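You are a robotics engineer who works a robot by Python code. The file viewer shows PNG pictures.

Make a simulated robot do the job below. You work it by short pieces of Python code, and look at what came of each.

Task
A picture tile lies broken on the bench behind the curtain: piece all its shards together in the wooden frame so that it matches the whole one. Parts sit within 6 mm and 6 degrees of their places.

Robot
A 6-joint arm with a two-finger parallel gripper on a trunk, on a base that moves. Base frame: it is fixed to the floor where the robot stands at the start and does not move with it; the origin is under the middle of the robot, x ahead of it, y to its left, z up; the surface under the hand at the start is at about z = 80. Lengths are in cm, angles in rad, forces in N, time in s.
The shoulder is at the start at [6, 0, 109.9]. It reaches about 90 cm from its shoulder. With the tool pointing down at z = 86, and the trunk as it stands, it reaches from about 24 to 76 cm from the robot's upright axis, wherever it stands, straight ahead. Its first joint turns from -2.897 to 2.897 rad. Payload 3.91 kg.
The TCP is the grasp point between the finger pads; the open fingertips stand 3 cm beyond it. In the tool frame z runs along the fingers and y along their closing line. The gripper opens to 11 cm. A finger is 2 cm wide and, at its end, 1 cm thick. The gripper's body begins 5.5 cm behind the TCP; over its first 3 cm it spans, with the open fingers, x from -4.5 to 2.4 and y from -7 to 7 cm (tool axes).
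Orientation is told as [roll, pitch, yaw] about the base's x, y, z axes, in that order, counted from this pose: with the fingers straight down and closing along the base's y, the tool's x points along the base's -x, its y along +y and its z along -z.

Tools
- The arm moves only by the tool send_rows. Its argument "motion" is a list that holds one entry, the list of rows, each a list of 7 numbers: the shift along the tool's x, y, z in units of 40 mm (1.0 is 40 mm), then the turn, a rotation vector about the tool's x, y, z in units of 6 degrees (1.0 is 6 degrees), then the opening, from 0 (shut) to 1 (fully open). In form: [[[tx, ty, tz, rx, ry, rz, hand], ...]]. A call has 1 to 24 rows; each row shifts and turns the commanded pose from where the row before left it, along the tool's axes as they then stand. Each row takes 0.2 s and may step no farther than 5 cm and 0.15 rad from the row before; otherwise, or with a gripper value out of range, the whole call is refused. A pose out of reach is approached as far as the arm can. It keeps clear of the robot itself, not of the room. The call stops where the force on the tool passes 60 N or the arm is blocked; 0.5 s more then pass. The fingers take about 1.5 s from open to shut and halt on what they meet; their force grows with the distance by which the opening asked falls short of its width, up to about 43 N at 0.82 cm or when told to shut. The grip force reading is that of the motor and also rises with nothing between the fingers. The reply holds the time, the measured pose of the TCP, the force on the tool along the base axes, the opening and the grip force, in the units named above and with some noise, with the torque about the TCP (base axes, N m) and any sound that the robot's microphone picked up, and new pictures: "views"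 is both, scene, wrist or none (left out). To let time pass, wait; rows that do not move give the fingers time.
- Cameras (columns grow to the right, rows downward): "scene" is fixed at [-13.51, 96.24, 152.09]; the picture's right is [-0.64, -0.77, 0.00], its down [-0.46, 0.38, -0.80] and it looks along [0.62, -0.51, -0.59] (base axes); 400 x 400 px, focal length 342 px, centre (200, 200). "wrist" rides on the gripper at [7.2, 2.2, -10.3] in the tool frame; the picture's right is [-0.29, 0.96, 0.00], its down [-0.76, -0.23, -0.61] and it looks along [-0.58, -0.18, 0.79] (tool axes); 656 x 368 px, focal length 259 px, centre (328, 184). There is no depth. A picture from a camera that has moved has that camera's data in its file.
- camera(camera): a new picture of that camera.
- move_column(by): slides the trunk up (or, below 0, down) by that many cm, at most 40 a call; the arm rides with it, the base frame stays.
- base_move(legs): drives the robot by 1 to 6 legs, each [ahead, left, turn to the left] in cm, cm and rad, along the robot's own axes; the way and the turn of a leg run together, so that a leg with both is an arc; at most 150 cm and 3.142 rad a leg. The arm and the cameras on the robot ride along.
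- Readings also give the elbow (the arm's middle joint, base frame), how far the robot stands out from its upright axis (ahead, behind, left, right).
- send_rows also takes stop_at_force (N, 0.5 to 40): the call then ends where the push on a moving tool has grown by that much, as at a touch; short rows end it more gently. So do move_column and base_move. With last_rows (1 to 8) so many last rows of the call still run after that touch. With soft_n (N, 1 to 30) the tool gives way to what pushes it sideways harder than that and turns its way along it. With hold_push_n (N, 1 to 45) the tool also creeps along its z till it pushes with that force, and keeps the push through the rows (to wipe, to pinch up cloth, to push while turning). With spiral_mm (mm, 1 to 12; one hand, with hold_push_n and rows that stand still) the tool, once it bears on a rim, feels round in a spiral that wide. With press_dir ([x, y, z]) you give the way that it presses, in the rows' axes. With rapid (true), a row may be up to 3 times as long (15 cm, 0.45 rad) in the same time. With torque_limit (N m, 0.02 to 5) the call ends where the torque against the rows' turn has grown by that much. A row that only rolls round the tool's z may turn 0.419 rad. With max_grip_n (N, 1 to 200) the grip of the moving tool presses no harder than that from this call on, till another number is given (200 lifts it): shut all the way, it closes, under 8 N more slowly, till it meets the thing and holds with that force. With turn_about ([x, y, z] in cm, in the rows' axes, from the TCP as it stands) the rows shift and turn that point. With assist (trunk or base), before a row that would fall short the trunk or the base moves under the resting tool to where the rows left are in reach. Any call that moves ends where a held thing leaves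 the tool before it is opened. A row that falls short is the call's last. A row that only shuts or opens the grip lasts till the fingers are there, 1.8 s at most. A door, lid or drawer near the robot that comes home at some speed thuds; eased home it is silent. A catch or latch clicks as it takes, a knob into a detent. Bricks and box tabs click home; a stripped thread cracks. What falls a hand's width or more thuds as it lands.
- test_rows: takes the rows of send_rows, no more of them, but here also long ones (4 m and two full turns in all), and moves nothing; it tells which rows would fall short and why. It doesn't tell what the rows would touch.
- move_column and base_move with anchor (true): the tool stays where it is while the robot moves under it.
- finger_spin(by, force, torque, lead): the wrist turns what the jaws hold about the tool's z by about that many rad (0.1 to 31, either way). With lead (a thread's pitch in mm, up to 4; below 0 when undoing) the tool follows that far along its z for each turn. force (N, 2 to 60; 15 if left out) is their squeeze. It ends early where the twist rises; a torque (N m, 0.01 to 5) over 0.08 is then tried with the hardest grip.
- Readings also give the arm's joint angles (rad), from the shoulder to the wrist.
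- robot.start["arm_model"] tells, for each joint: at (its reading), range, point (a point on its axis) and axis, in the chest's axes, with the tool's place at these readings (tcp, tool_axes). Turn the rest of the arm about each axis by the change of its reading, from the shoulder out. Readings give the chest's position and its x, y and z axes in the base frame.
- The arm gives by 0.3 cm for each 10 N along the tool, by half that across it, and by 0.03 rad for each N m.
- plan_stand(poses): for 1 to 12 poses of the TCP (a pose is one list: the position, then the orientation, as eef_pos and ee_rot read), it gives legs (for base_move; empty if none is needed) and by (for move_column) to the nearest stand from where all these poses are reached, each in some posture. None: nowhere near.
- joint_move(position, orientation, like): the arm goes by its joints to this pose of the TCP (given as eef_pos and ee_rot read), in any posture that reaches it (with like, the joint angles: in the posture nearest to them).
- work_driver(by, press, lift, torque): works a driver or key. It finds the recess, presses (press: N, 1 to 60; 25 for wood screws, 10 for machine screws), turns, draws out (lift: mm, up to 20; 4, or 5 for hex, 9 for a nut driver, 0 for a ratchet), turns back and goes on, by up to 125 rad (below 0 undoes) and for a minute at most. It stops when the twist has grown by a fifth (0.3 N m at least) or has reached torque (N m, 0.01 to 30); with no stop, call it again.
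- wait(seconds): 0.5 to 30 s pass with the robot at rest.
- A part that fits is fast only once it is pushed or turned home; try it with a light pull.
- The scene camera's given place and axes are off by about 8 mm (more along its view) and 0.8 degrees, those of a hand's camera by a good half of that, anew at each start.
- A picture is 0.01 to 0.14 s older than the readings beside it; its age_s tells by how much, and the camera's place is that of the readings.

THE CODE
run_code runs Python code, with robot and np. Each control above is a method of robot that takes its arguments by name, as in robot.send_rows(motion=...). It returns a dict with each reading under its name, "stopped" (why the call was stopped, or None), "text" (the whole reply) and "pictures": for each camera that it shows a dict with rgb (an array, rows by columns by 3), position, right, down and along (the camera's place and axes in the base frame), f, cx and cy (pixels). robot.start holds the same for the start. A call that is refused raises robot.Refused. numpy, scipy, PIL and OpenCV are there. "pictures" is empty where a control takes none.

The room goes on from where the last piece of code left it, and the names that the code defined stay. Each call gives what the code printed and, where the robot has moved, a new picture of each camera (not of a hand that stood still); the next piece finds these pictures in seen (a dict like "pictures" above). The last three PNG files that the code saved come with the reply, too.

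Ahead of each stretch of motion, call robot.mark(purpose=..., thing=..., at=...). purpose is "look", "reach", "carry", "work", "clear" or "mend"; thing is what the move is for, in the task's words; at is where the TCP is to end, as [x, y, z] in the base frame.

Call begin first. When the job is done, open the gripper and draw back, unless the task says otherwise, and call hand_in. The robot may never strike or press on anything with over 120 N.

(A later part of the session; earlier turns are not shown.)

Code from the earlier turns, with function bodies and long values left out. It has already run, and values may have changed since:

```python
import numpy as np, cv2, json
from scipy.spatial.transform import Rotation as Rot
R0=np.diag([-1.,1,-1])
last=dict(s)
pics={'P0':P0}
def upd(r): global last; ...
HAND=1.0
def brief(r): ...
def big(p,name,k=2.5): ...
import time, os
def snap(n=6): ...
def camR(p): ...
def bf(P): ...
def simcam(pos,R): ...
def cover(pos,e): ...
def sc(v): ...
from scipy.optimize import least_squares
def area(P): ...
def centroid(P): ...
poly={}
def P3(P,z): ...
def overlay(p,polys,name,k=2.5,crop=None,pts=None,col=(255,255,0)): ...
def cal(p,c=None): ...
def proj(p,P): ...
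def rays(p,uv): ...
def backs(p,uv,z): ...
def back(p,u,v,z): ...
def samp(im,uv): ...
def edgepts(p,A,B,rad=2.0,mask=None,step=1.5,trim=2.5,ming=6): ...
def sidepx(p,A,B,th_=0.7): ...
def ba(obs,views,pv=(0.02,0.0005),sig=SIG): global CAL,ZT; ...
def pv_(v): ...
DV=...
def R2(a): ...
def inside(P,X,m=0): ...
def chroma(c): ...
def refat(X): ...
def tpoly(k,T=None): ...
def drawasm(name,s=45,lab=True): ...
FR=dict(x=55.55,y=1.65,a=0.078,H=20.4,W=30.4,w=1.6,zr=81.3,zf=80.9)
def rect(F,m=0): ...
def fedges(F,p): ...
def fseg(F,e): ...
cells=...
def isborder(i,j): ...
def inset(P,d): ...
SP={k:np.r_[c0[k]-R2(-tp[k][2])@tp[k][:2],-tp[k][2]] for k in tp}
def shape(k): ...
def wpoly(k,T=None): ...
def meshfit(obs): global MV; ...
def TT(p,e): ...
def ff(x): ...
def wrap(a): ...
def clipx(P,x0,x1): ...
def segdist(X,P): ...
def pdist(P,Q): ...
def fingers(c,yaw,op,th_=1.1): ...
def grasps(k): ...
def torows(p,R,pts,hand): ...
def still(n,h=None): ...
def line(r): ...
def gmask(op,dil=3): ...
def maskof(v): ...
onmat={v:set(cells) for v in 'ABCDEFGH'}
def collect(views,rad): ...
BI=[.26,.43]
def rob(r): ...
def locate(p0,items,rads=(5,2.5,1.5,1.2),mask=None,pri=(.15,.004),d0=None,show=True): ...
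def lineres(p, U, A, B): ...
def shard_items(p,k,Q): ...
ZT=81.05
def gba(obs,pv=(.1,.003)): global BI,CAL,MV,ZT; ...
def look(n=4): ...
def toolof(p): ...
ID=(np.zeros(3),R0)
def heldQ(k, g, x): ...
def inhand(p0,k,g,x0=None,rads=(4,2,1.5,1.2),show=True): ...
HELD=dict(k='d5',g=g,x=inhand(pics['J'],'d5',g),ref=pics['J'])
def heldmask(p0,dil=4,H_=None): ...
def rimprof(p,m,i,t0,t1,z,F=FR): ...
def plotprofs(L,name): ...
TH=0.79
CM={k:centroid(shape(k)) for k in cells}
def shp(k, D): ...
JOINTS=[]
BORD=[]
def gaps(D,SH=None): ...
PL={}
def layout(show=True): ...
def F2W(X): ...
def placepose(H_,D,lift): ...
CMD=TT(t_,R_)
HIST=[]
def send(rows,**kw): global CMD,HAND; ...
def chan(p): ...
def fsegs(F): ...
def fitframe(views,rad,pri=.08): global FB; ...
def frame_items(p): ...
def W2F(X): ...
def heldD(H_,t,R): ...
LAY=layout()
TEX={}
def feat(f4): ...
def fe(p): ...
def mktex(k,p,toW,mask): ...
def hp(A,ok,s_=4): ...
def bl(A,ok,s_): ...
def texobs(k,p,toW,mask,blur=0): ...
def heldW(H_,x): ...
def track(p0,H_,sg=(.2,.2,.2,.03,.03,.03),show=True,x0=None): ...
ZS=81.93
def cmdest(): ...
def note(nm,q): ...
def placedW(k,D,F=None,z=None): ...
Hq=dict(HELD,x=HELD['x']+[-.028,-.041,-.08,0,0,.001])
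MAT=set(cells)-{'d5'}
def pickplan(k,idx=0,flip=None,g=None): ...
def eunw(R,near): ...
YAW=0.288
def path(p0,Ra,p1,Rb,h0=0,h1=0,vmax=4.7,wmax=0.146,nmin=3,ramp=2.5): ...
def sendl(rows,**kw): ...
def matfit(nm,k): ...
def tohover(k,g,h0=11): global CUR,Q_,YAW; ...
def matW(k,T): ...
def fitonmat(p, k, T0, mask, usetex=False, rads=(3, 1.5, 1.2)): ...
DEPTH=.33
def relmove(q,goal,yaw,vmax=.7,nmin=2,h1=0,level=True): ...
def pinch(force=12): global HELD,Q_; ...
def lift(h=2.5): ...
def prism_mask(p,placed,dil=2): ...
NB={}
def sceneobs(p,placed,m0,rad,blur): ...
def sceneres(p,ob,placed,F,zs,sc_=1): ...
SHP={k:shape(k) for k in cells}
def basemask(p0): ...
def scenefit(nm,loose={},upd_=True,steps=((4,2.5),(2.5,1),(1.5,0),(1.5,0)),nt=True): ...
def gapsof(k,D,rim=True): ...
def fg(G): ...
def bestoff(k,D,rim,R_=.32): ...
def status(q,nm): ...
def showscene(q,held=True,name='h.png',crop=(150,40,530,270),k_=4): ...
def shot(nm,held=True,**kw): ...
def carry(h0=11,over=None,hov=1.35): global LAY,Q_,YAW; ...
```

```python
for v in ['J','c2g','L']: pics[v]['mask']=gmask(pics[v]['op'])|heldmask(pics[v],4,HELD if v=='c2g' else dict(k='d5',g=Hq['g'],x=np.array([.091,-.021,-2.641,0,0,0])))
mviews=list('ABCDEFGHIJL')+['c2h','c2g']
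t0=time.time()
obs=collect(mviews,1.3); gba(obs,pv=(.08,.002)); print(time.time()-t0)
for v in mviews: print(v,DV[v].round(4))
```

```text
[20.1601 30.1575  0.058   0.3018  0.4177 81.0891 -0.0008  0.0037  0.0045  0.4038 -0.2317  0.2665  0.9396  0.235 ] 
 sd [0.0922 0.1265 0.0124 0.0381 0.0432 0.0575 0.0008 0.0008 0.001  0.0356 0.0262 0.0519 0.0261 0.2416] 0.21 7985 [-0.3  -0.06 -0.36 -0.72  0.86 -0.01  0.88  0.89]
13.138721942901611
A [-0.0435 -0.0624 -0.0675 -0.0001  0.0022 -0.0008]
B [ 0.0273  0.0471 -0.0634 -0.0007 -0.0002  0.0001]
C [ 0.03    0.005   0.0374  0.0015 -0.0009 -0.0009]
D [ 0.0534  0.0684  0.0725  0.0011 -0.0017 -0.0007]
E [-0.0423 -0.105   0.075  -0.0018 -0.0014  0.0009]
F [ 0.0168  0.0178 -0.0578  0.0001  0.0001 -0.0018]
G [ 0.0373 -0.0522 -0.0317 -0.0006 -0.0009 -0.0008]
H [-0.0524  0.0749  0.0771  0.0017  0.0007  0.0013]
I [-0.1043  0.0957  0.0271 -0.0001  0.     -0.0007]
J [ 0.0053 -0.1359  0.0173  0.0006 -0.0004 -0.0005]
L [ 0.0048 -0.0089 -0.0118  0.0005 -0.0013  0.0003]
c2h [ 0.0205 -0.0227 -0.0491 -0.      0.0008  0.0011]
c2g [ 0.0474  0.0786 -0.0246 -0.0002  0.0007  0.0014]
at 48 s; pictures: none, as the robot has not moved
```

```python
def remesh():
    global CM,SHP
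    new={k:centroid(shape(k)) for k in cells}
    for k in cells:
        s_=new[k]-CM[k]
        if k in TEX: TEX[k]['G']=TEX[k]['G']+s_
        if k in PL: PL[k]=PL[k]-np.r_[s_,0]
        for p in pics.values():
            if k in (p.get('placed') or {}): p['placed'][k]=p['placed'][k]-np.r_[s_,0]
        if HELD and HELD['k']==k: HELD['g']['c']=HELD['g']['c']+s_
    CM=new; SHP={k:shape(k) for k in cells}
remesh()
for v in ['P0','A','B','C','D','L','M','N','O']: pics[v]['placed']={}
def frameba(views,fixed=(),rad=1.5,pv=(.065,.0018),zprior=None):
    global ZS
    OB={}
    for v in views:
        p=pv_(v); m0=basemask(pics[v]) if 'held' in pics[v] else maskof(v)
        if v=='Q': m0=gmask(7.67,2)
        OB[v]=sceneobs(p,{k:PL[k] for k in pics[v]['placed']},m0,rad,0); pics[v]['fe']=p['fe']
    fk=['x','y','a','H','W','w','zr']; ks=list(PL); n1=8+3*len(ks); base={v:toolof(pics[v]) for v in views}
    def one(x,j,v):
        F=dict(zip(fk,x)); d=x[n1+6*j:][:6]; pl={k:x[8+3*i:11+3*i] for i,k in enumerate(ks)}
        return sceneres(cal({'tool':(base[v][0]+d[:3],Rot.from_rotvec(d[3:]).as_matrix()@base[v][1])}),OB[v],pl,F,x[7])
    x0=np.r_[[FR[k] for k in fk],ZS,np.concatenate([PL[k] for k in ks]),np.concatenate([DV.get(v,np.zeros(6)) for v in views])]
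    f=lambda x:np.concatenate([one(x,j,v) for j,v in enumerate(views)]+[x[n1:]/np.tile(np.repeat(pv,3),len(views)),(x[8:n1]-x0[8:n1])/np.tile([.2,.2,.03],len(ks))])
    o=least_squares(f,x0,x_scale='jac',max_nfev=12); x=o.x; sd=np.sqrt(np.diag(np.linalg.inv(o.jac.T@o.jac)))
    FR.update(zip(fk,x)); ZS=x[7]; FR['zf']=ZS-TH
    for i,k in enumerate(ks): PL[k]=x[8+3*i:11+3*i].copy()
    for j,v in enumerate(views): DV[v]=x[n1+6*j:][:6]
    print(dict(zip(fk+['ZS'],x[:8].round(3).tolist())),'sd',sd[:8].round(3),'rms',np.sqrt(np.mean(o.fun**2)).round(3))
    print({k:PL[k].round(3).tolist() for k in ks})
fviews=['P0','A','B','C','D','L','M','N','O','Q','c2a']
frameba(fviews); frameba(fviews)
for v in fviews: print(v,DV[v].round(4))
Q_=pv_('c2a'); status(Q_,'c2a'); showscene(Q_,crop=(0,40,430,290),k_=3.8)
```

```text
{'x': 55.156, 'y': 1.657, 'a': 0.085, 'H': 20.062, 'W': 30.08, 'w': 1.806, 'zr': 81.484, 'ZS': 81.988} sd [0.03  0.03  0.001 0.032 0.044 0.006 0.037 0.039] rms 0.205
{'d5': [-0.002, -0.078, 0.004]}
{'x': 55.157, 'y': 1.656, 'a': 0.085, 'H': 20.065, 'W': 30.083, 'w': 1.806, 'zr': 81.482, 'ZS': 81.99} sd [0.03  0.03  0.001 0.032 0.044 0.006 0.037 0.038] rms 0.2
{'d5': [-0.001, -0.074, 0.004]}
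P0 [-0.0047  0.0426  0.0561  0.0013 -0.0005  0.0014]
A [-0.1076 -0.0406 -0.0738 -0.0004  0.0035 -0.0015]
B [-0.0106 -0.0159  0.0055 -0.0006  0.0002 -0.0005]
C [ 0.0288 -0.0179  0.0233 -0.0006 -0.0011 -0.0001]
D [ 0.008  -0.0305  0.0304 -0.0015 -0.0005 -0.0006]
L [ 0.0118 -0.0336  0.0254 -0.0002 -0.0021  0.0008]
M [ 0.0076 -0.011   0.0487 -0.0007 -0.0002  0.    ]
N [ 0.0202  0.0425  0.0053  0.0001 -0.0001  0.0001]
O [ 0.0023  0.0353  0.027  -0.0002 -0.0001 -0.    ]
Q [ 0.0184 -0.0339 -0.0724  0.0006  0.0005 -0.0001]
c2a [ 0.0257  0.0632 -0.0755 -0.0001 -0.001   0.0001]
slip [ 0.002 -0.005  0.011  0.002  0.004 -0.001] 
  D [ 0.309 -0.336  0.001] err [ 0.403 -0.28   0.   ] under 1.29..1.34 tips over tops [1.07 1.06] gaps {'d5': [0.38, 0.36], 'top': [-0.3, -0.29], 'left': [0.35, 0.36]}
at 48 s; pictures: h.png
```

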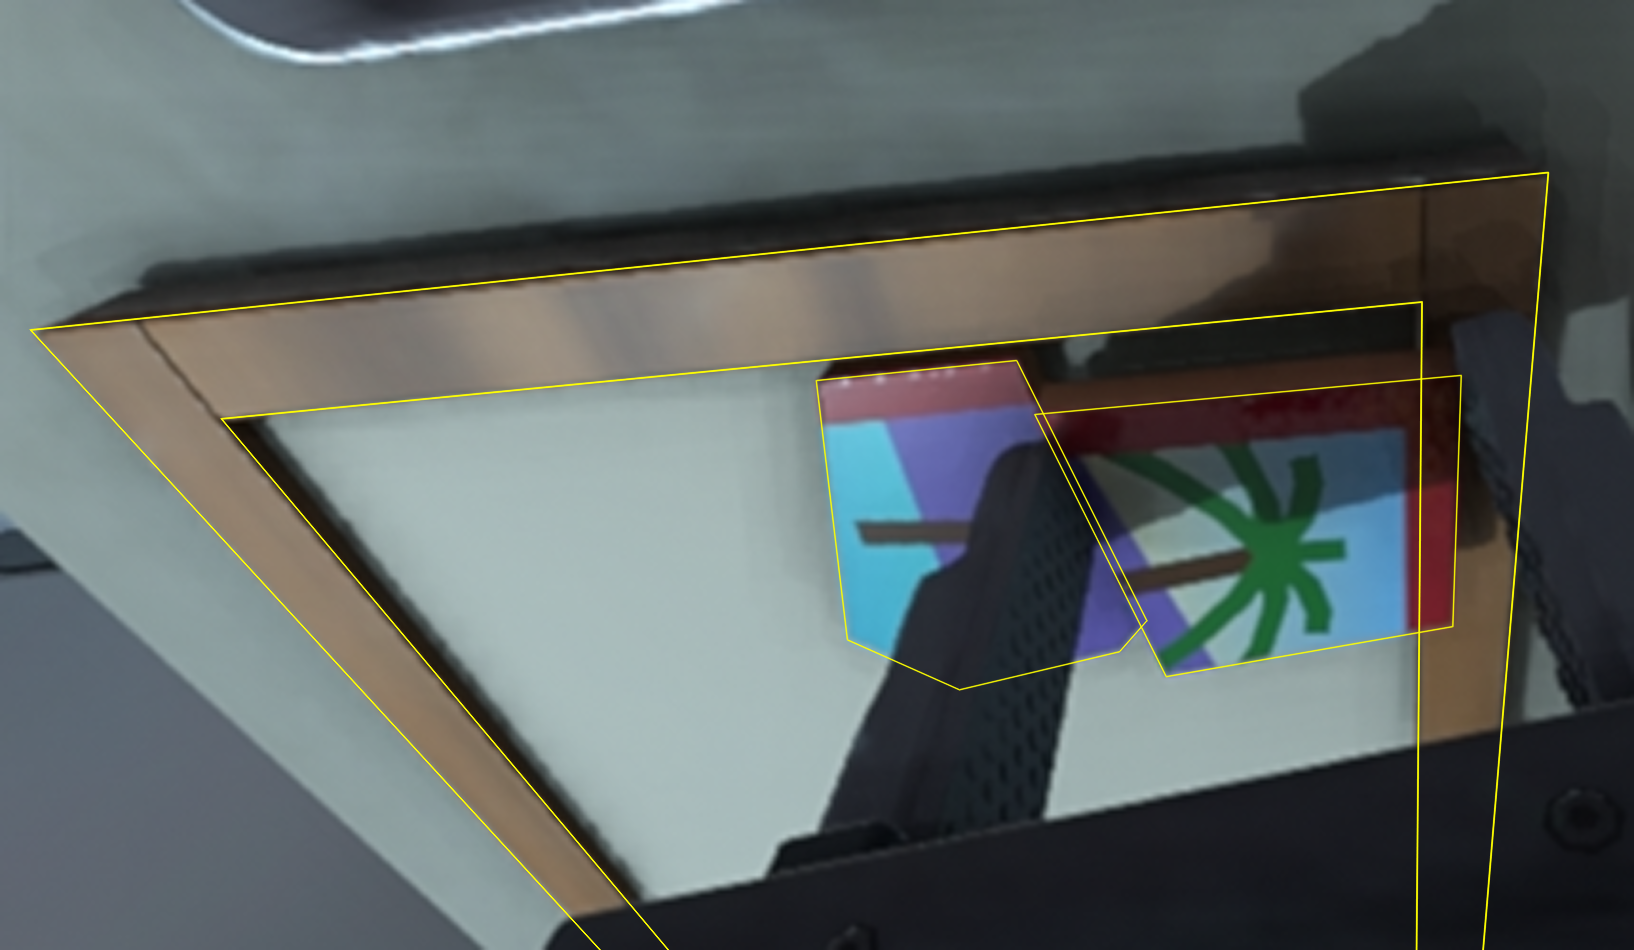

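```python
for v in ['H','I','J','c2h','c2g']:
    p=pv_(v); m=maskof(v)
    for k in onmat[v]:
        P=poly[k]; Q=P3(P,ZT)
        for i in range(len(P)):
            A,B=Q[i],Q[(i+1)%len(P)]; sp=sidepx(p,A,B)
            if sp>5 and np.linalg.norm(A-B)>2.5:
                t=np.linspace(.25,.75,15); dz=np.arange(-.3,1.4,.02)
                X=A+(B-A)*t[:,None,None]-dz[None,:,None]*np.array([0,0,1.])
                uv,z=proj(p,X)
                if z.min()<3 or uv.min()<2 or uv[...,0].max()>653 or uv[...,1].max()>365 or m[uv[...,1].astype(int),uv[...,0].astype(int)].any(): continue
                pr=samp(p['f4'],uv).mean(0); r_=pr[:,0]-pr[:,2]*.7
                if r_[(dz>.3)&(dz<.5)].mean()>25:
                    g_=-np.gradient(r_); mm=dz>.4; gt=np.linalg.norm(np.gradient(pr,axis=0),axis=1); m2=dz<.3
                    print(v,k,i,'px %.1f'%(np.linalg.norm(uv[7,55]-uv[7,15])),'top',dz[m2][np.argmax(gt[m2])].round(2),'bottom',dz[mm][np.argmax(g_[mm])].round(2))
# held shard against the light floor
for v,H_ in [('L',dict(k='d5',g=Hq['g'],x=np.array([.091,-.021,-2.641,0,0,0])))]:
    p=cal(dict(pics[v],tool=ID)); Q=heldQ(H_['k'],H_['g'],H_['x'])
    for i in range(len(Q)):
        A,B=Q[i],Q[(i+1)%len(Q)]
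        if sidepx(p,A,B)>3:
            dz=np.arange(-.3,1.4,.02); X=A+(B-A)*np.linspace(.25,.75,15)[:,None,None]-dz[None,:,None]*np.array([0,0,1.]); pr=samp(p['f4'],proj(p,X)[0]).mean(0); gt=np.linalg.norm(np.gradient(pr,axis=0),axis=1)
            print(v,i,dz[dz<.3][np.argmax(gt[dz<.3])].round(2),dz[dz>.4][np.argmax(gt[dz>.4])].round(2))
```

```text
I c1 3 px 10.1 top -0.22 bottom 0.74
J c1 3 px 9.9 top -0.24 bottom 0.74
c2h c2 3 px 5.7 top -0.1 bottom 0.9
c2h d4 4 px 11.4 top 0.06 bottom 0.88
c2h c4 4 px 11.4 top 0.04 bottom 0.84
c2h c1 4 px 7.8 top 0.06 bottom 0.9
c2h c3 0 px 6.9 top 0.06 bottom 0.9
c2g d4 4 px 13.3 top 0.02 bottom 0.88
c2g c4 4 px 13.7 top 0.04 bottom 0.86
c2g c1 4 px 9.0 top 0.06 bottom 0.92
c2g c3 0 px 8.2 top 0.06 bottom 0.88
L 0 0.06 0.88
at 48 s; pictures: none, as the robot has not moved
```

```python
TH=0.82; FR['zf']=ZS-TH
def layout(show=True):
    free=[k for k in cells if k not in PL]; SH=SHP
    wb=np.array([[.015,.015,.05,.08][sd] for _,_,sd in BORD])[:,None]
    def f(x):
        D=dict(PL); D.update(zip(free,x.reshape(-1,3))); J,B=gaps(D,SH)
        return np.r_[np.exp(-(J.ravel()-.08)/.07),1.5*np.exp(-((B-wb).ravel()-.08)/.07),(x.reshape(-1,3)*[1,1,25]).ravel()*.7]
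    o=least_squares(f,np.zeros(3*len(free))); D=dict(PL); D.update(zip(free,o.x.reshape(-1,3)))
    J,B=gaps(D,SH); fr=np.array([a in free or b in free for a,_,b,_ in JOINTS])
    if show: print('open joints min %.3f med %.3f; border'%(J[fr].min(),np.median(J[fr])),[round(float(min([b.min() for b,(k,_,s2) in zip(B,BORD) if s2==sd and k in free]+[9])),2) for sd in range(4)])
    return D
LAY=layout(); print(LAY['c2'].round(3),fg(gapsof('c2',LAY['c2'])))
NS=[0]
def step(off,lift,vmax=.45,ns=2,show=True):
    global Q_
    k=HELD['k']; goal,yT=placepose(HELD,LAY[k]+np.array(off),lift); yT=YAW+wrap(yT-YAW); print('move',(goal-Q_['tool'][0]).round(3),round(yT-eunw(Q_['tool'][1],YAW)[2],4))
    r=send(relmove(Q_,goal,yT,vmax=vmax)+still(ns,0),max_grip_n=CUR['F']); line(r)
    NS[0]+=1; nm=k+'s%d'%NS[0]; Q_=shot(nm); print('miss',(Q_['tool'][0]-goal).round(3)); D_=status(Q_,nm); CUR['nm']=nm
    if show: showscene(Q_)
    return D_
step([.14,-.08,0],.64)
```

```text
open joints min 0.034 med 0.057; border [0.07, 0.09, 0.11, 0.15]
[-0.076 -0.087  0.001] {'d5': [0.05, 0.03], 'top': [0.08, 0.09], 'left': [0.1, 0.11]}
move [-0.251  0.143 -0.673] -0.0
t 48.6 None [61.06, 16.3, 85.47] [0.001, -0.001, -1.29] F [0.16, 0.02, -0.68] w 6.08 11.7 
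scene [ 0.0632  0.0696 -0.0134 -0.0003 -0.0002  0.    ] n 244 23 rms 0.16 sd [0.023 0.019 0.033] moved {}
c2s1 tool [61.164 16.429 85.385] [ 0.0019 -0.0023 -1.2889] -cmd [ 0.055 -0.044  0.022] [-0.0015 -0.0021 -0.0005]
miss [0.057 0.22  0.004]
slip [ 0.002 -0.005  0.011  0.002  0.004 -0.001] 
  D [0.147 0.041 0.001] err [ 0.223  0.128 -0.   ] under 0.62..0.67 tips over tops [0.4  0.39] gaps {'d5': [0.29, 0.28], 'top': [-0.14, -0.13], 'left': [-0.02, -0.02]}
at 49 s; pictures: scene, wrist, h.png
```

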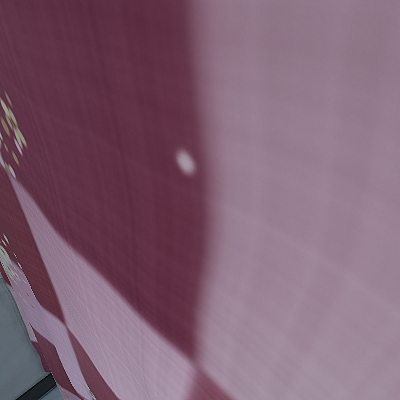

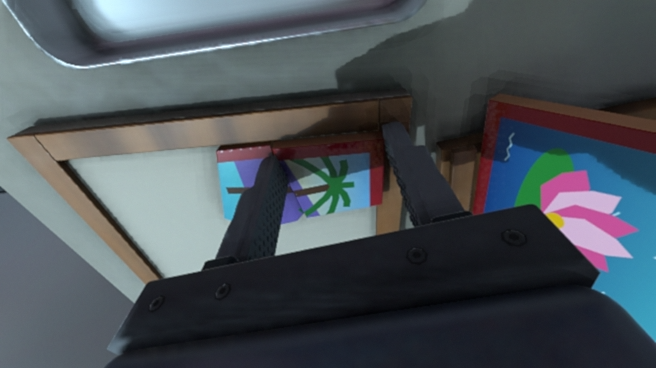

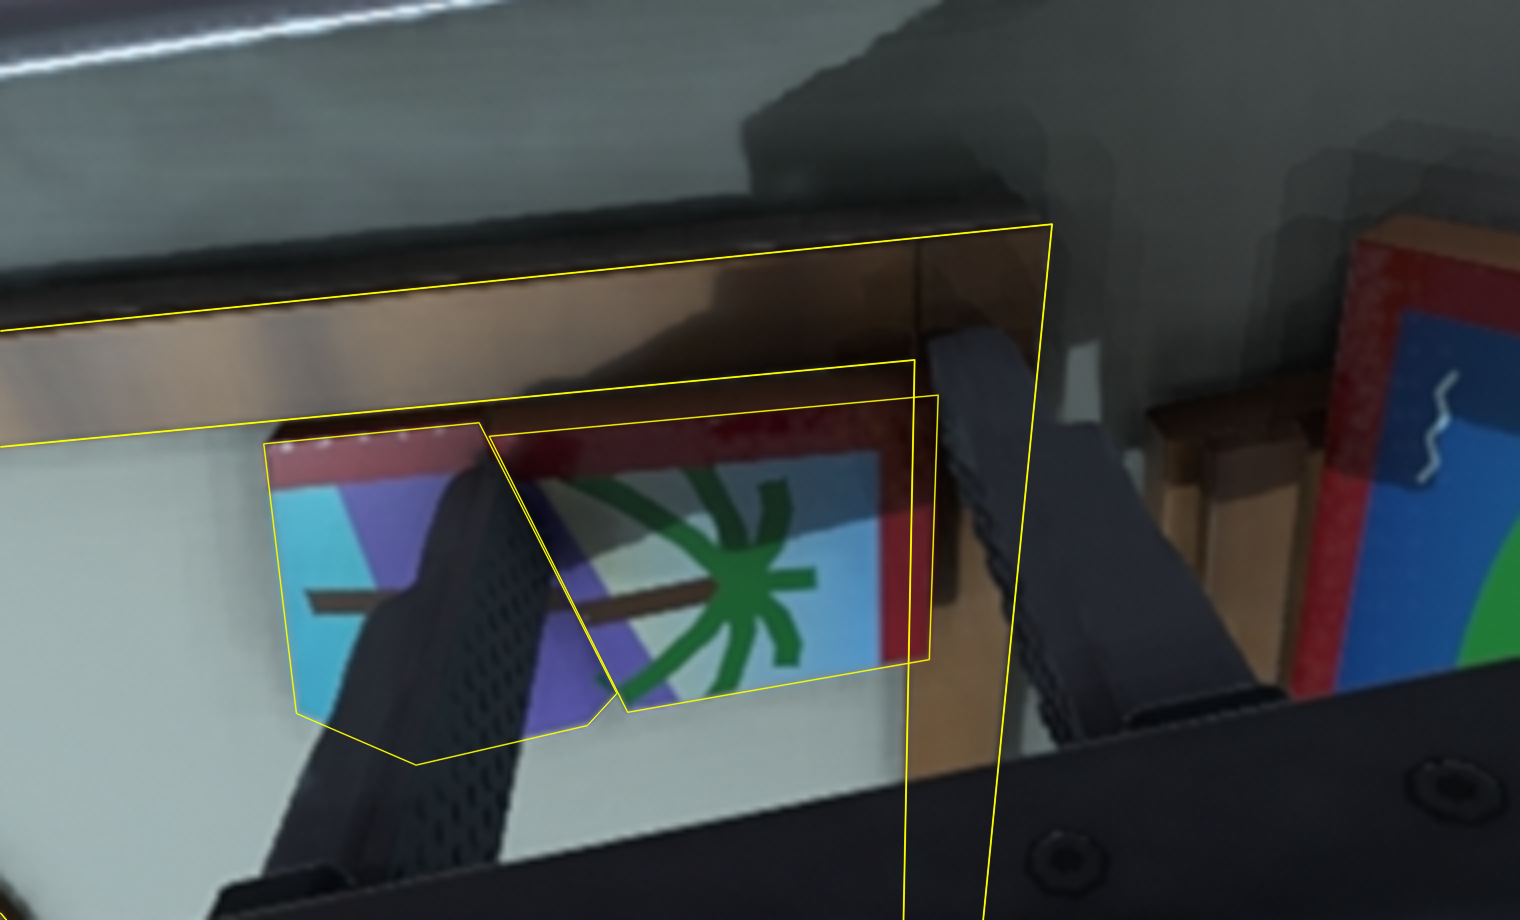

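```python
step([0,0,0],.52,vmax=.15,ns=3)
```

```text
move [-0.203 -0.152 -0.124] 0.0001
t 49.9 None [60.92, 16.34, 85.42] [0.001, -0.001, -1.29] F [0.08, 0.31, -0.6] w 6.08 11.2 
scene [ 0.0392  0.0205 -0.1039 -0.     -0.0015  0.0003] n 251 20 rms 0.17 sd [0.023 0.019 0.033] moved {}
c2s2 tool [60.989 16.423 85.279] [ 0.002  -0.0027 -1.2888] -cmd [0.073 0.091 0.034] [-0.0019 -0.0023 -0.0005]
miss [0.028 0.146 0.018]
slip [ 0.003 -0.005  0.011  0.002  0.004 -0.001] 
  D [-0.027  0.049  0.001] err [0.048 0.136 0.   ] under 0.52..0.57 tips over tops [0.3  0.28] gaps {'d5': [0.12, 0.1], 'top': [0.03, 0.04], 'left': [-0.03, -0.02]}
at 50 s; pictures: scene, wrist, h.png
```

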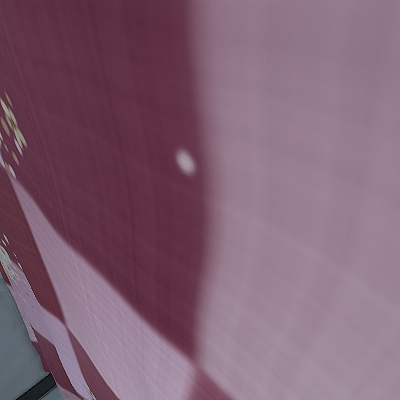

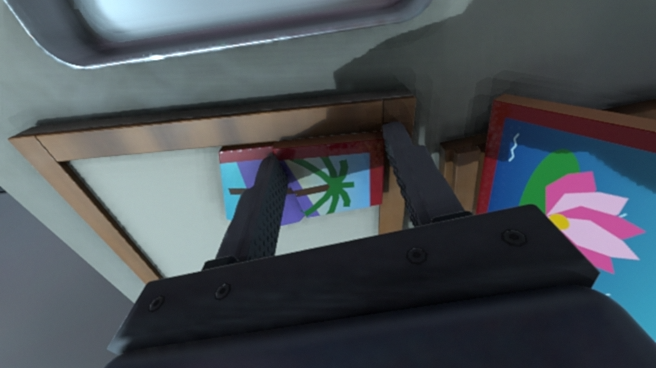

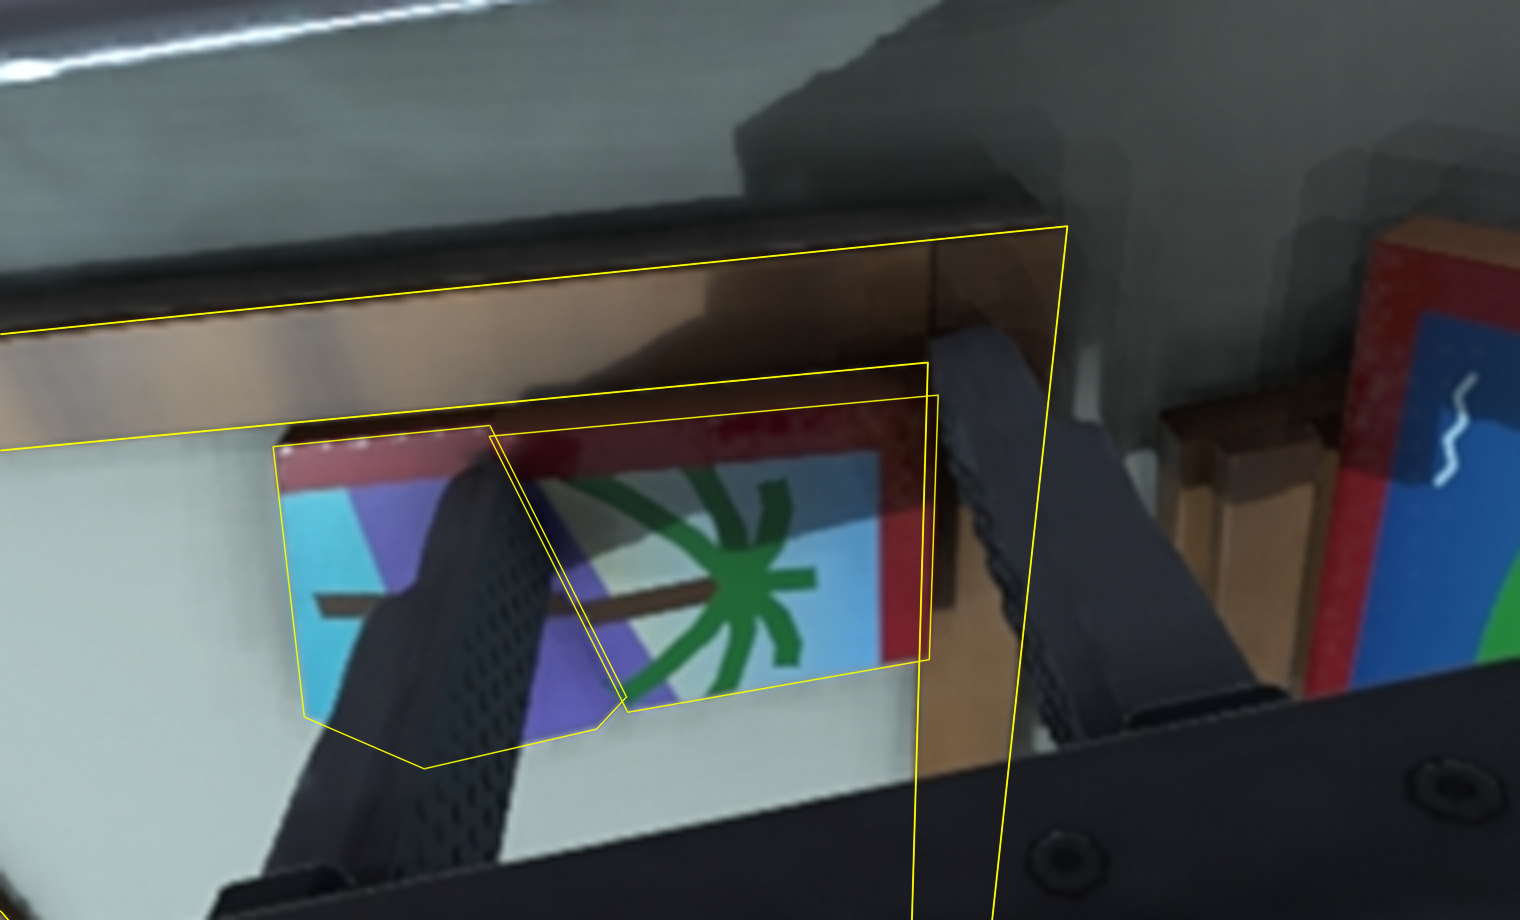

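```python
print(last['joint angles'],last['chest position'],last['chest axes'])
r=upd(robot.wait(seconds=1.0)); line(r); print(r['joint angles'],r['chest position'],r['chest axes'])
Q_=shot('c2w'); status(Q_,'c2w')
for h in HIST:
    if h: print(h[0],(h[2][:3,3]-h[1][:3,3]).round(3),Rot.from_matrix(h[2][:3,:3]@h[1][:3,:3].T).as_rotvec().round(4))
```

```text
[0.504, 1.134, 0.0, 1.063, 0.0, 0.941, 0.791] [4.47, 43.63, 109.76] [[1.0, 0.0061, -0.0011], [-0.0061, 1.0, 0.0003], [0.0011, -0.0003, 1.0]]
t 50.9 None [60.92, 16.34, 85.42] [0.001, -0.001, -1.29] F [0.13, 0.21, -0.29] w 6.08 11.8 
[0.504, 1.134, 0.0, 1.063, 0.0, 0.941, 0.791] [4.47, 43.63, 109.76] [[1.0, 0.0061, -0.0011], [-0.0061, 1.0, 0.0003], [0.0011, -0.0003, 1.0]]
scene [ 0.0412  0.0212 -0.1041 -0.0001 -0.0014  0.0003] n 249 20 rms 0.17 sd [0.023 0.019 0.032] moved {}
c2w tool [60.991 16.424 85.279] [ 0.0018 -0.0028 -1.2888] -cmd [0.068 0.082 0.029] [-0.0018 -0.002  -0.0005]
slip [ 0.002 -0.005  0.014  0.002  0.005 -0.001] 
  D [-0.026  0.05   0.001] err [0.05  0.136 0.   ] under 0.52..0.57 tips over tops [0.29 0.28] gaps {'d5': [0.12, 0.1], 'top': [0.03, 0.04], 'left': [-0.03, -0.02]}
M [-0.024  0.034 -0.075] [0.005  0.0026 0.0043]
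N [-0.034  0.133  0.012] [ 0.0058  0.0004 -0.001 ]
O [-0.036  0.109  0.122] [0.008  0.0006 0.003 ]
Q [-0.032  0.165  0.153] [0.0057 0.007  0.0027]
c2h [-0.117  0.184  0.164] [0.0049 0.0009 0.0062]
c2g [-0.107  0.175  0.244] [0.002  0.0035 0.0013]
c2a [ 0.031 -0.101  0.017] [ 0.0037 -0.0017  0.0023]
c2s1 [0.04  0.056 0.07 ] [ 0.0031 -0.0004  0.002 ]
c2s2 [0.068 0.202 0.088] [ 0.0025 -0.001   0.0021]
c2w [0.07  0.203 0.088] [ 0.0024 -0.0009  0.0021]
at 51 s; pictures: scene, wrist
```

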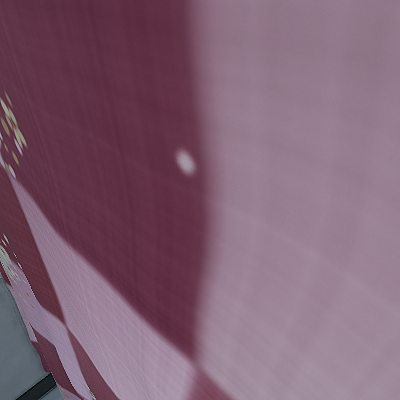

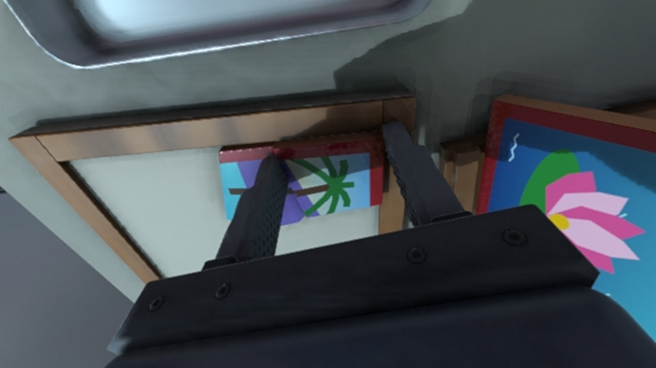

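```python
step([0,0,0],.52,vmax=.1,ns=3); print(last['joint angles'],last['chest position'])
```

```text
move [-0.03  -0.147 -0.018] -0.0001
t 52.2 None [60.78, 16.2, 85.19] [0.001, -0.001, -1.29] F [0.2, 0.14, -0.54] w 6.08 10.9 
scene [ 0.0715  0.0075  0.0423 -0.0002  0.0001  0.0003] n 246 20 rms 0.15 sd [0.022 0.019 0.032] moved {}
c2s3 tool [60.903 16.285 85.195] [ 0.0015 -0.0028 -1.2887] -cmd [ 0.009  0.082 -0.034] [-0.0022 -0.002  -0.0003]
miss [-0.058  0.008 -0.065]
slip [ 0.001 -0.005  0.011  0.002  0.004 -0.001] 
  D [-0.126 -0.082  0.002] err [-0.05   0.005  0.   ] under 0.43..0.48 tips over tops [0.21 0.2 ] gaps {'d5': [-0.0, -0.02], 'top': [0.13, 0.14], 'left': [0.1, 0.11]}
[0.506, 1.134, 0.0, 1.063, 0.0, 0.939, 0.789] [4.47, 43.63, 109.76]
at 52 s; pictures: scene, wrist, h.png
```

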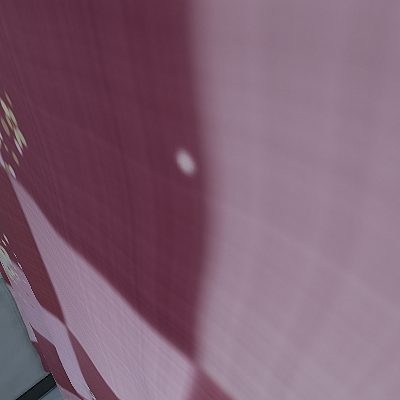

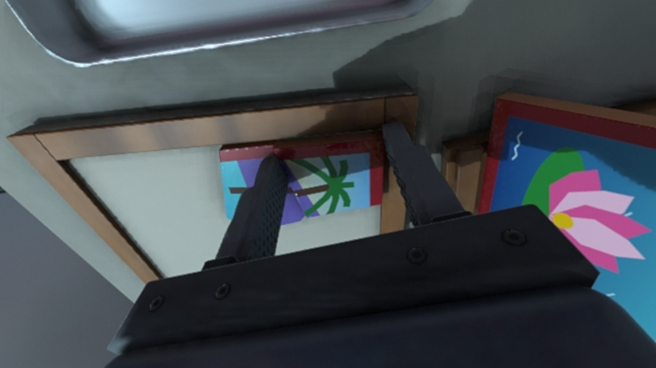

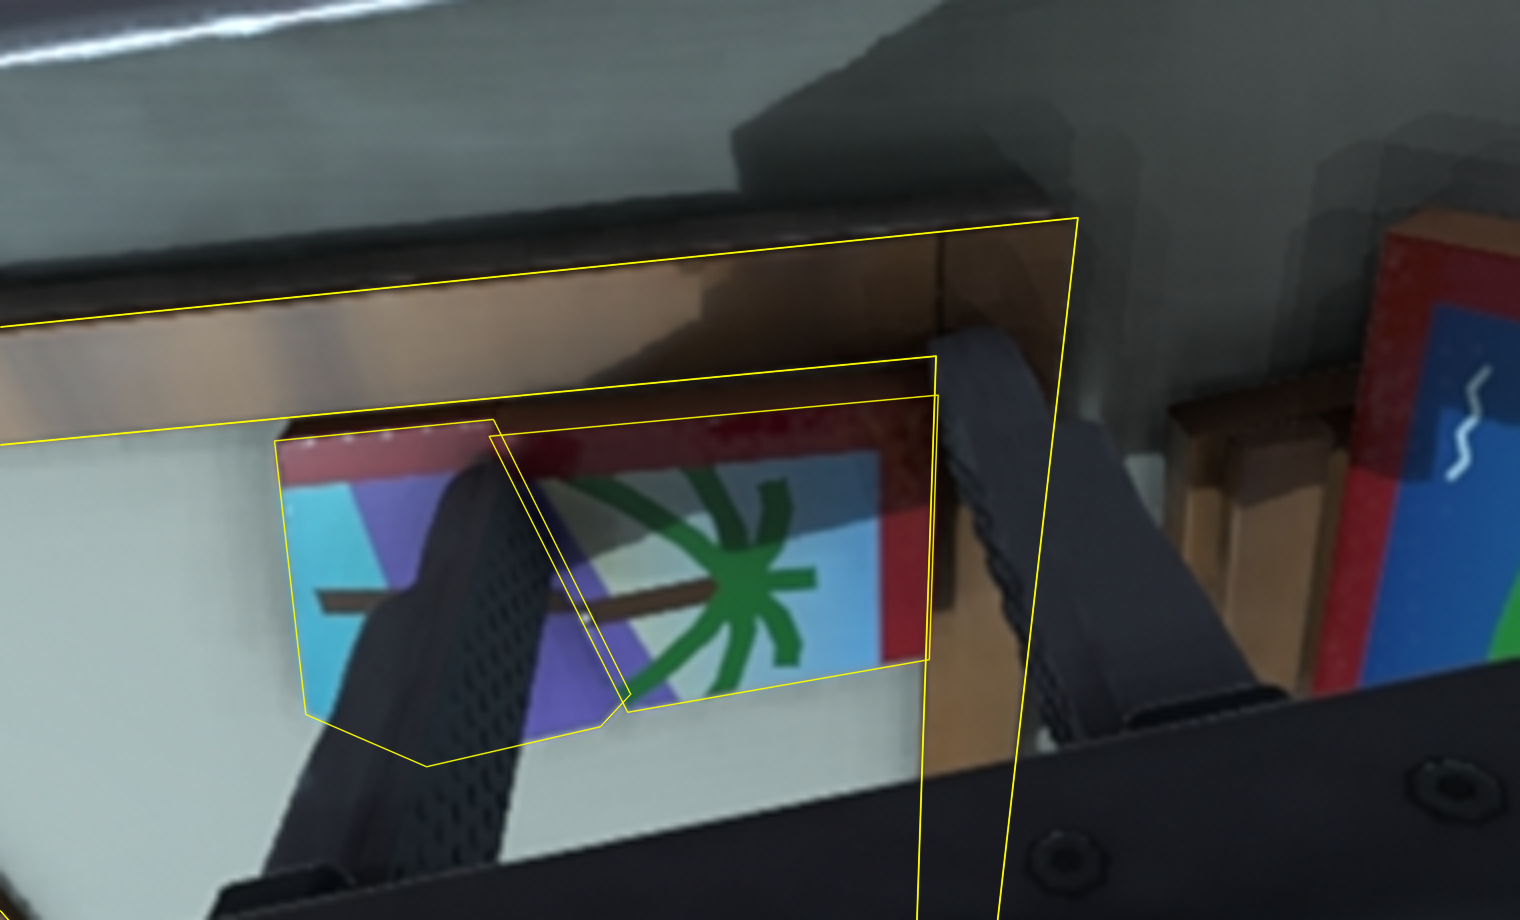

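```python
def release():
    global Q_,HELD
    k=HELD['k']; D0,_=heldD(HELD,*Q_['tool']); op=(HELD['g']['w']+.7)/11
    robot.mark(purpose='clear',thing='shard',at=[float(x) for x in Q_['tool'][0]+[0,0,4]])
    r=send(still(1,op)+still(1,op),max_grip_n=CUR['F']); line(r)
    PL[k]=D0.copy(); nm=k+'r'; Q_=shot(nm,held=False,loose={k:.12}); t,R=Q_['tool']; Rr=R@R0.T; g=HELD['g']; D=PL[k]
    x=np.r_[Rr.T@(placedW(k,D)(g['c'][None])[0]-t),Rot.from_matrix(Rr.T@Rot.from_euler('z',FR['a']+D[2]+g['a']-g['flip']).as_matrix()).as_euler('xyz')]
    x2=track(pics[nm],dict(HELD,x=x),sg=(.2,.2,.3,.05,.05,.03))
    Q=heldQ(k,g,x2)@Rr.T+t
    print(k,'D',D.round(3),'drift',(D-D0).round(3),'top height',(Q[:,2]-ZS).round(2),'gaps',fg(gapsof(k,D)))
    showscene(Q_,held=False); fviews.extend([nm]); CUR['last']=HELD; HELD=None
release()
```

```text
t 53.0 None [60.73, 16.28, 85.32] [0.001, -0.001, -1.29] F [-0.05, -0.04, -0.15] w 6.88 0.1 
scene [ 0.0736 -0.027   0.0509 -0.0005 -0.0018  0.0008] n 255 218 rms 0.27 sd [0.021 0.016 0.02 ] moved {'c2': [0.009, 0.018, 0.01]}
c2r tool [60.855 16.271 85.279] [ 0.0028 -0.0034 -1.2882] -cmd [-0.036  0.062  0.043] [-0.0022 -0.0031  0.0001]
track [ 0.027 -0.009 -0.039  0.004 -0.001  0.002] n 195 rms 0.43 sd [0.018 0.007 0.029 0.005 0.004 0.002]
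c2 D [-0.116 -0.064  0.011] drift [0.009 0.018 0.01 ] top height [-0.05 -0.05 -0.03 -0.03] gaps {'d5': [-0.01, 0.02], 'top': [0.1, 0.16], 'left': [0.05, 0.12]}
at 53 s; pictures: scene, wrist, h.png
```

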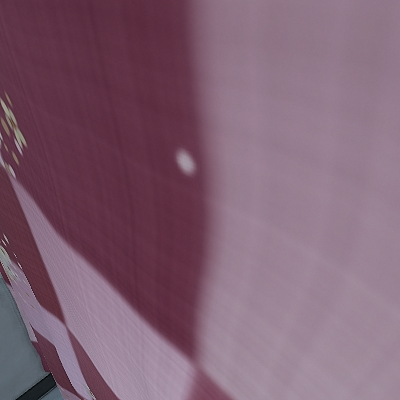

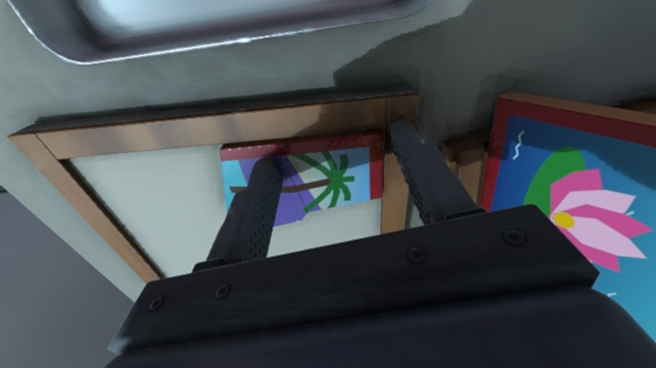

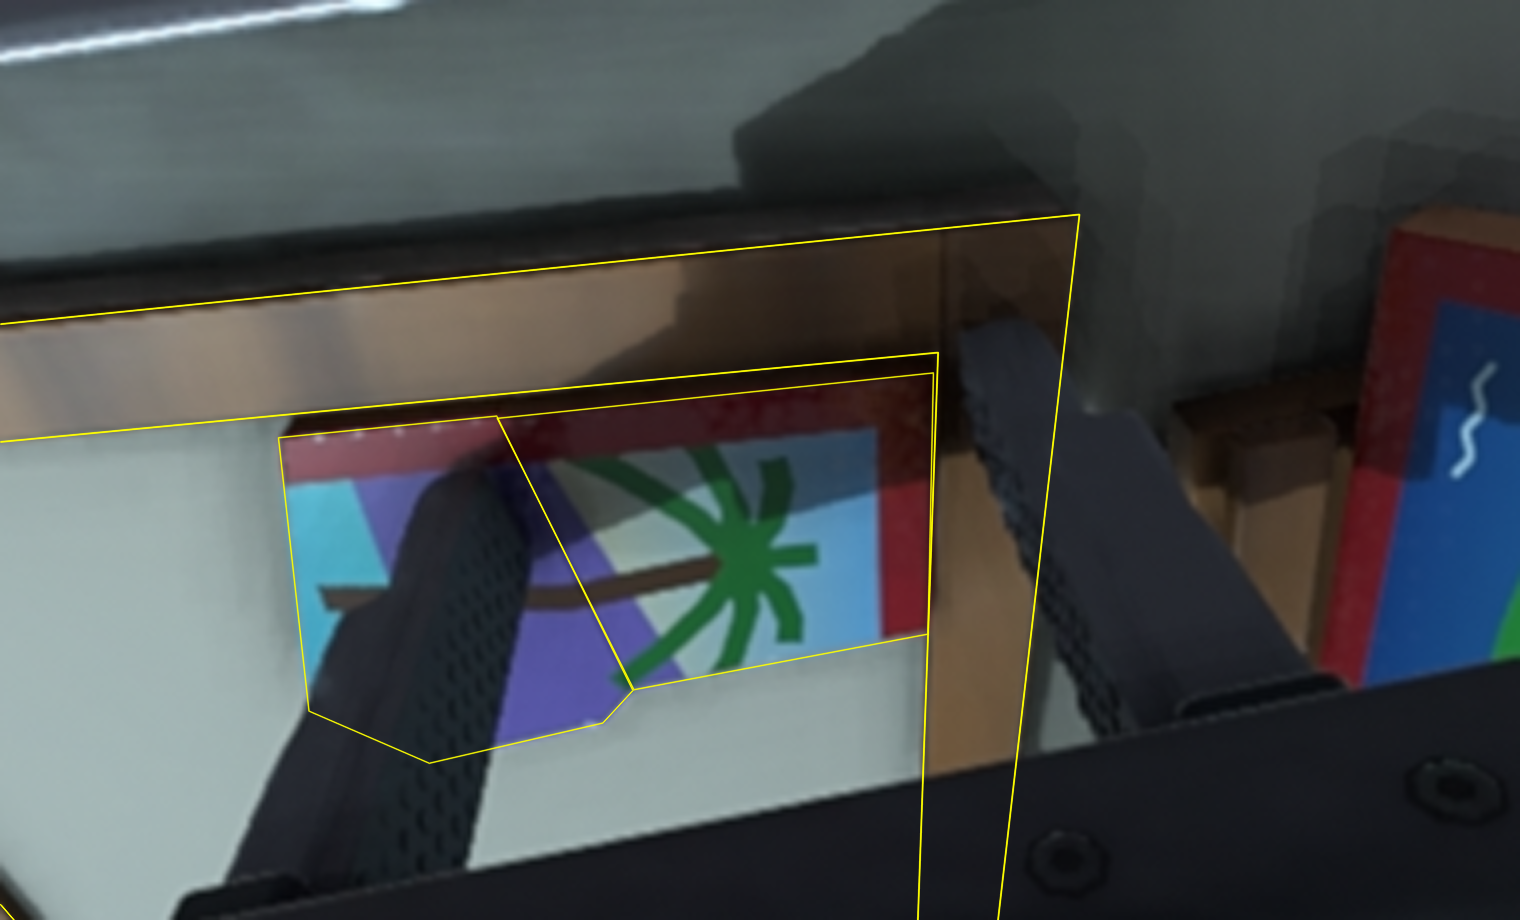

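```python
def cmdest():
    H_=[]
    for h in HIST[::-1]:
        if h is None: break
        H_.append(h)
    H_=H_[:30]
    if not H_: return CMD[:3,3].copy(),CMD[:3,:3].copy()
    c=np.mean([h[1][:3,3] for h in H_],0)
    def ap(x,T): Rr=Rot.from_rotvec(x[3:]).as_matrix(); return Rr@(T[:3,3]-c)+c+x[:3],Rr@T[:3,:3]
    def f(x):
        o=[]
        for nm,C_,A_ in H_:
            t,R=ap(x,C_); w=.4 if nm[-1] in 'ah' else 1; w*=1 if np.linalg.norm(C_[:3,3]-CMD[:3,3])<25 else .6
            o+=[(t-A_[:3,3])/.1*w,Rot.from_matrix(R@A_[:3,:3].T).as_rotvec()/.004]
        return np.concatenate(o)
    return ap(least_squares(f,np.zeros(6),x_scale=[.1]*3+[.004]*3).x,CMD)
def relmove(q,goal,yaw,vmax=.7,nmin=2,h1=0,keep=1.0):
    t,R=q['tool']; tc,Rc=cmdest(); ec=eunw(Rc,YAW); ea=eunw(R,YAW)
    e=np.array([0,0,ec[2]+yaw-ea[2]]) if keep<1 else np.r_[ec[:2],ec[2]+(yaw-ea[2] if abs(yaw-ea[2])>.003 else 0)]
    return torows(tc,Rc,path(tc,Rc,goal-(t-tc)*keep,e,0,h1,vmax=vmax,nmin=nmin,ramp=1),HAND)
DEPTH=.31
def pinch(force=12):
    global HELD,Q_
    k,g=CUR['k'],CUR['g']; q=Q_; m=gmask(q['op']+.1,1)
    T=fitonmat(q,k,SP[k],m); mktex(k,q,matW(k,T),m)
    c=R2(T[2])@g['c']+T[:2]; yaw=YAW+wrap(g['a']+T[2]-g['flip']-YAW); goal=np.r_[c,ZT+3-DEPTH]
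    r=send(relmove(q,goal,yaw,h1=.5,keep=.45)+still(1)+still(1,0)+still(1,0),max_grip_n=force); line(r); CUR['F']=force
    MAT.discard(k); nm=k+'g'; pics[nm]=look(); onmat[nm]=set(MAT)
    it=sum([shard_items(cal(pics[nm]),o,P3(poly[o],ZT)) for o in MAT],[])
    q=cal(pics[nm])
    try: q=locate(pics[nm],it,rads=(5,2.5,1.5,1.2),pri=(.07,.002)); DV[nm]=q['d']
    except Exception as e: print('no neighbours',e)
    note(nm,q); print('miss',(q['tool'][0]-goal).round(3))
    T2=fitonmat(q,k,T,gmask(q['op']+.2,1),True); t,R=q['tool']; Rr=R@R0.T
    x=np.r_[Rr.T@(matW(k,T2)(g['c'][None])[0]-t),Rot.from_matrix(Rr.T@Rot.from_euler('z',g['a']+T2[2]-g['flip']).as_matrix()).as_euler('xyz')]
    HELD=dict(k=k,g=g,x=x); print('held',x.round(3),'depth',round(3+x[2],2),'w model',round(g['w'],2))
    HELD['x0']=track(pics[nm],HELD,sg=(.1,.1,.1,.01,.01,.01)); Q_=q; pics[nm]['mask']=gmask(q['op'])|heldmask(pics[nm])
    overlay(cal(dict(pics[nm],tool=ID)),[heldQ(k,g,x)],'h.png',k=4,crop=(220,80,480,240))
def step(off,lift=None,vmax=.45,ns=2,show=True,keep=1.0):
    global Q_
    k=HELD['k']; lift=3+HELD['x'][2]+.2 if lift is None else lift
    goal,yT=placepose(HELD,LAY[k]+np.array(off),lift); yT=YAW+wrap(yT-YAW); print('move',(goal-Q_['tool'][0]).round(3),round(yT-eunw(Q_['tool'][1],YAW)[2],4))
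    r=send(relmove(Q_,goal,yT,vmax=vmax,keep=keep)+still(ns,0),max_grip_n=CUR['F']); line(r)
    NS[0]+=1; nm=k+'s%d'%NS[0]; Q_=shot(nm); print('miss',(Q_['tool'][0]-goal).round(3)); D_=status(Q_,nm); CUR['nm']=nm
    if show: showscene(Q_)
    return D_
def carry(h0=11,over=None,hov=1.35,off=None,R_=.3):
    global YAW,LAY,Q_
    k,g=HELD['k'],HELD['g']; LAY=layout(); o1,c1=bestoff(k,LAY[k],True,R_); o2,c2=bestoff(k,LAY[k],False,R_)
    over=(c1<.19 and c2>c1+.04) if over is None else over
    CUR.update(off=(o2 if over else o1) if off is None else np.array(off),over=over); print('target',LAY[k].round(3),fg(gapsof(k,LAY[k])),'inside',o1.round(2),round(c1,2),'over rim',o2.round(2),round(c2,2),over)
    goal,yT=placepose(HELD,LAY[k]+CUR['off']*2,hov); yT=g['yT']+wrap(yT-g['yT']); tc,Rc=cmdest(); fin,_=placepose(HELD,LAY[k],.5)
    robot.mark(purpose='carry',thing='shard',at=[float(x) for x in fin])
    r=sendl(torows(tc,Rc,path(tc,Rc,goal,[0,0,yT],h0,11),0)+still(2,0),max_grip_n=CUR['F']); YAW=yT; line(r)
    Q_=shot(k+'a'); status(Q_,k+'a'); showscene(Q_); fviews.append(k+'a')
g=pickplan('b4',0); tohover('b4',g)
```

```text
b4 w 6.23 s -0.55 yS -1.09 yT -1.09 reach 47.9 50.1 clr [(1.79, 'c4'), (3.5, 'a4')]
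t 57.3 None [50.31, 70.46, 85.32] [-0.006, -0.002, -1.091] F [0.22, 0.03, -0.02] w 7.17 0.0 
locate [ 0.0052  0.1026  0.0089 -0.0025 -0.0022  0.0015] n 935 rms 0.41 sd [0.0039 0.0035 0.0032 0.0006 0.0003 0.0002]
b4h tool [50.317 70.649 85.336] [-0.0056 -0.0056 -1.0879] -cmd [ 0.171  0.185 -0.127] [-0.007   0.0022  0.0031]
at 57 s; pictures: scene, wrist, h.png
```

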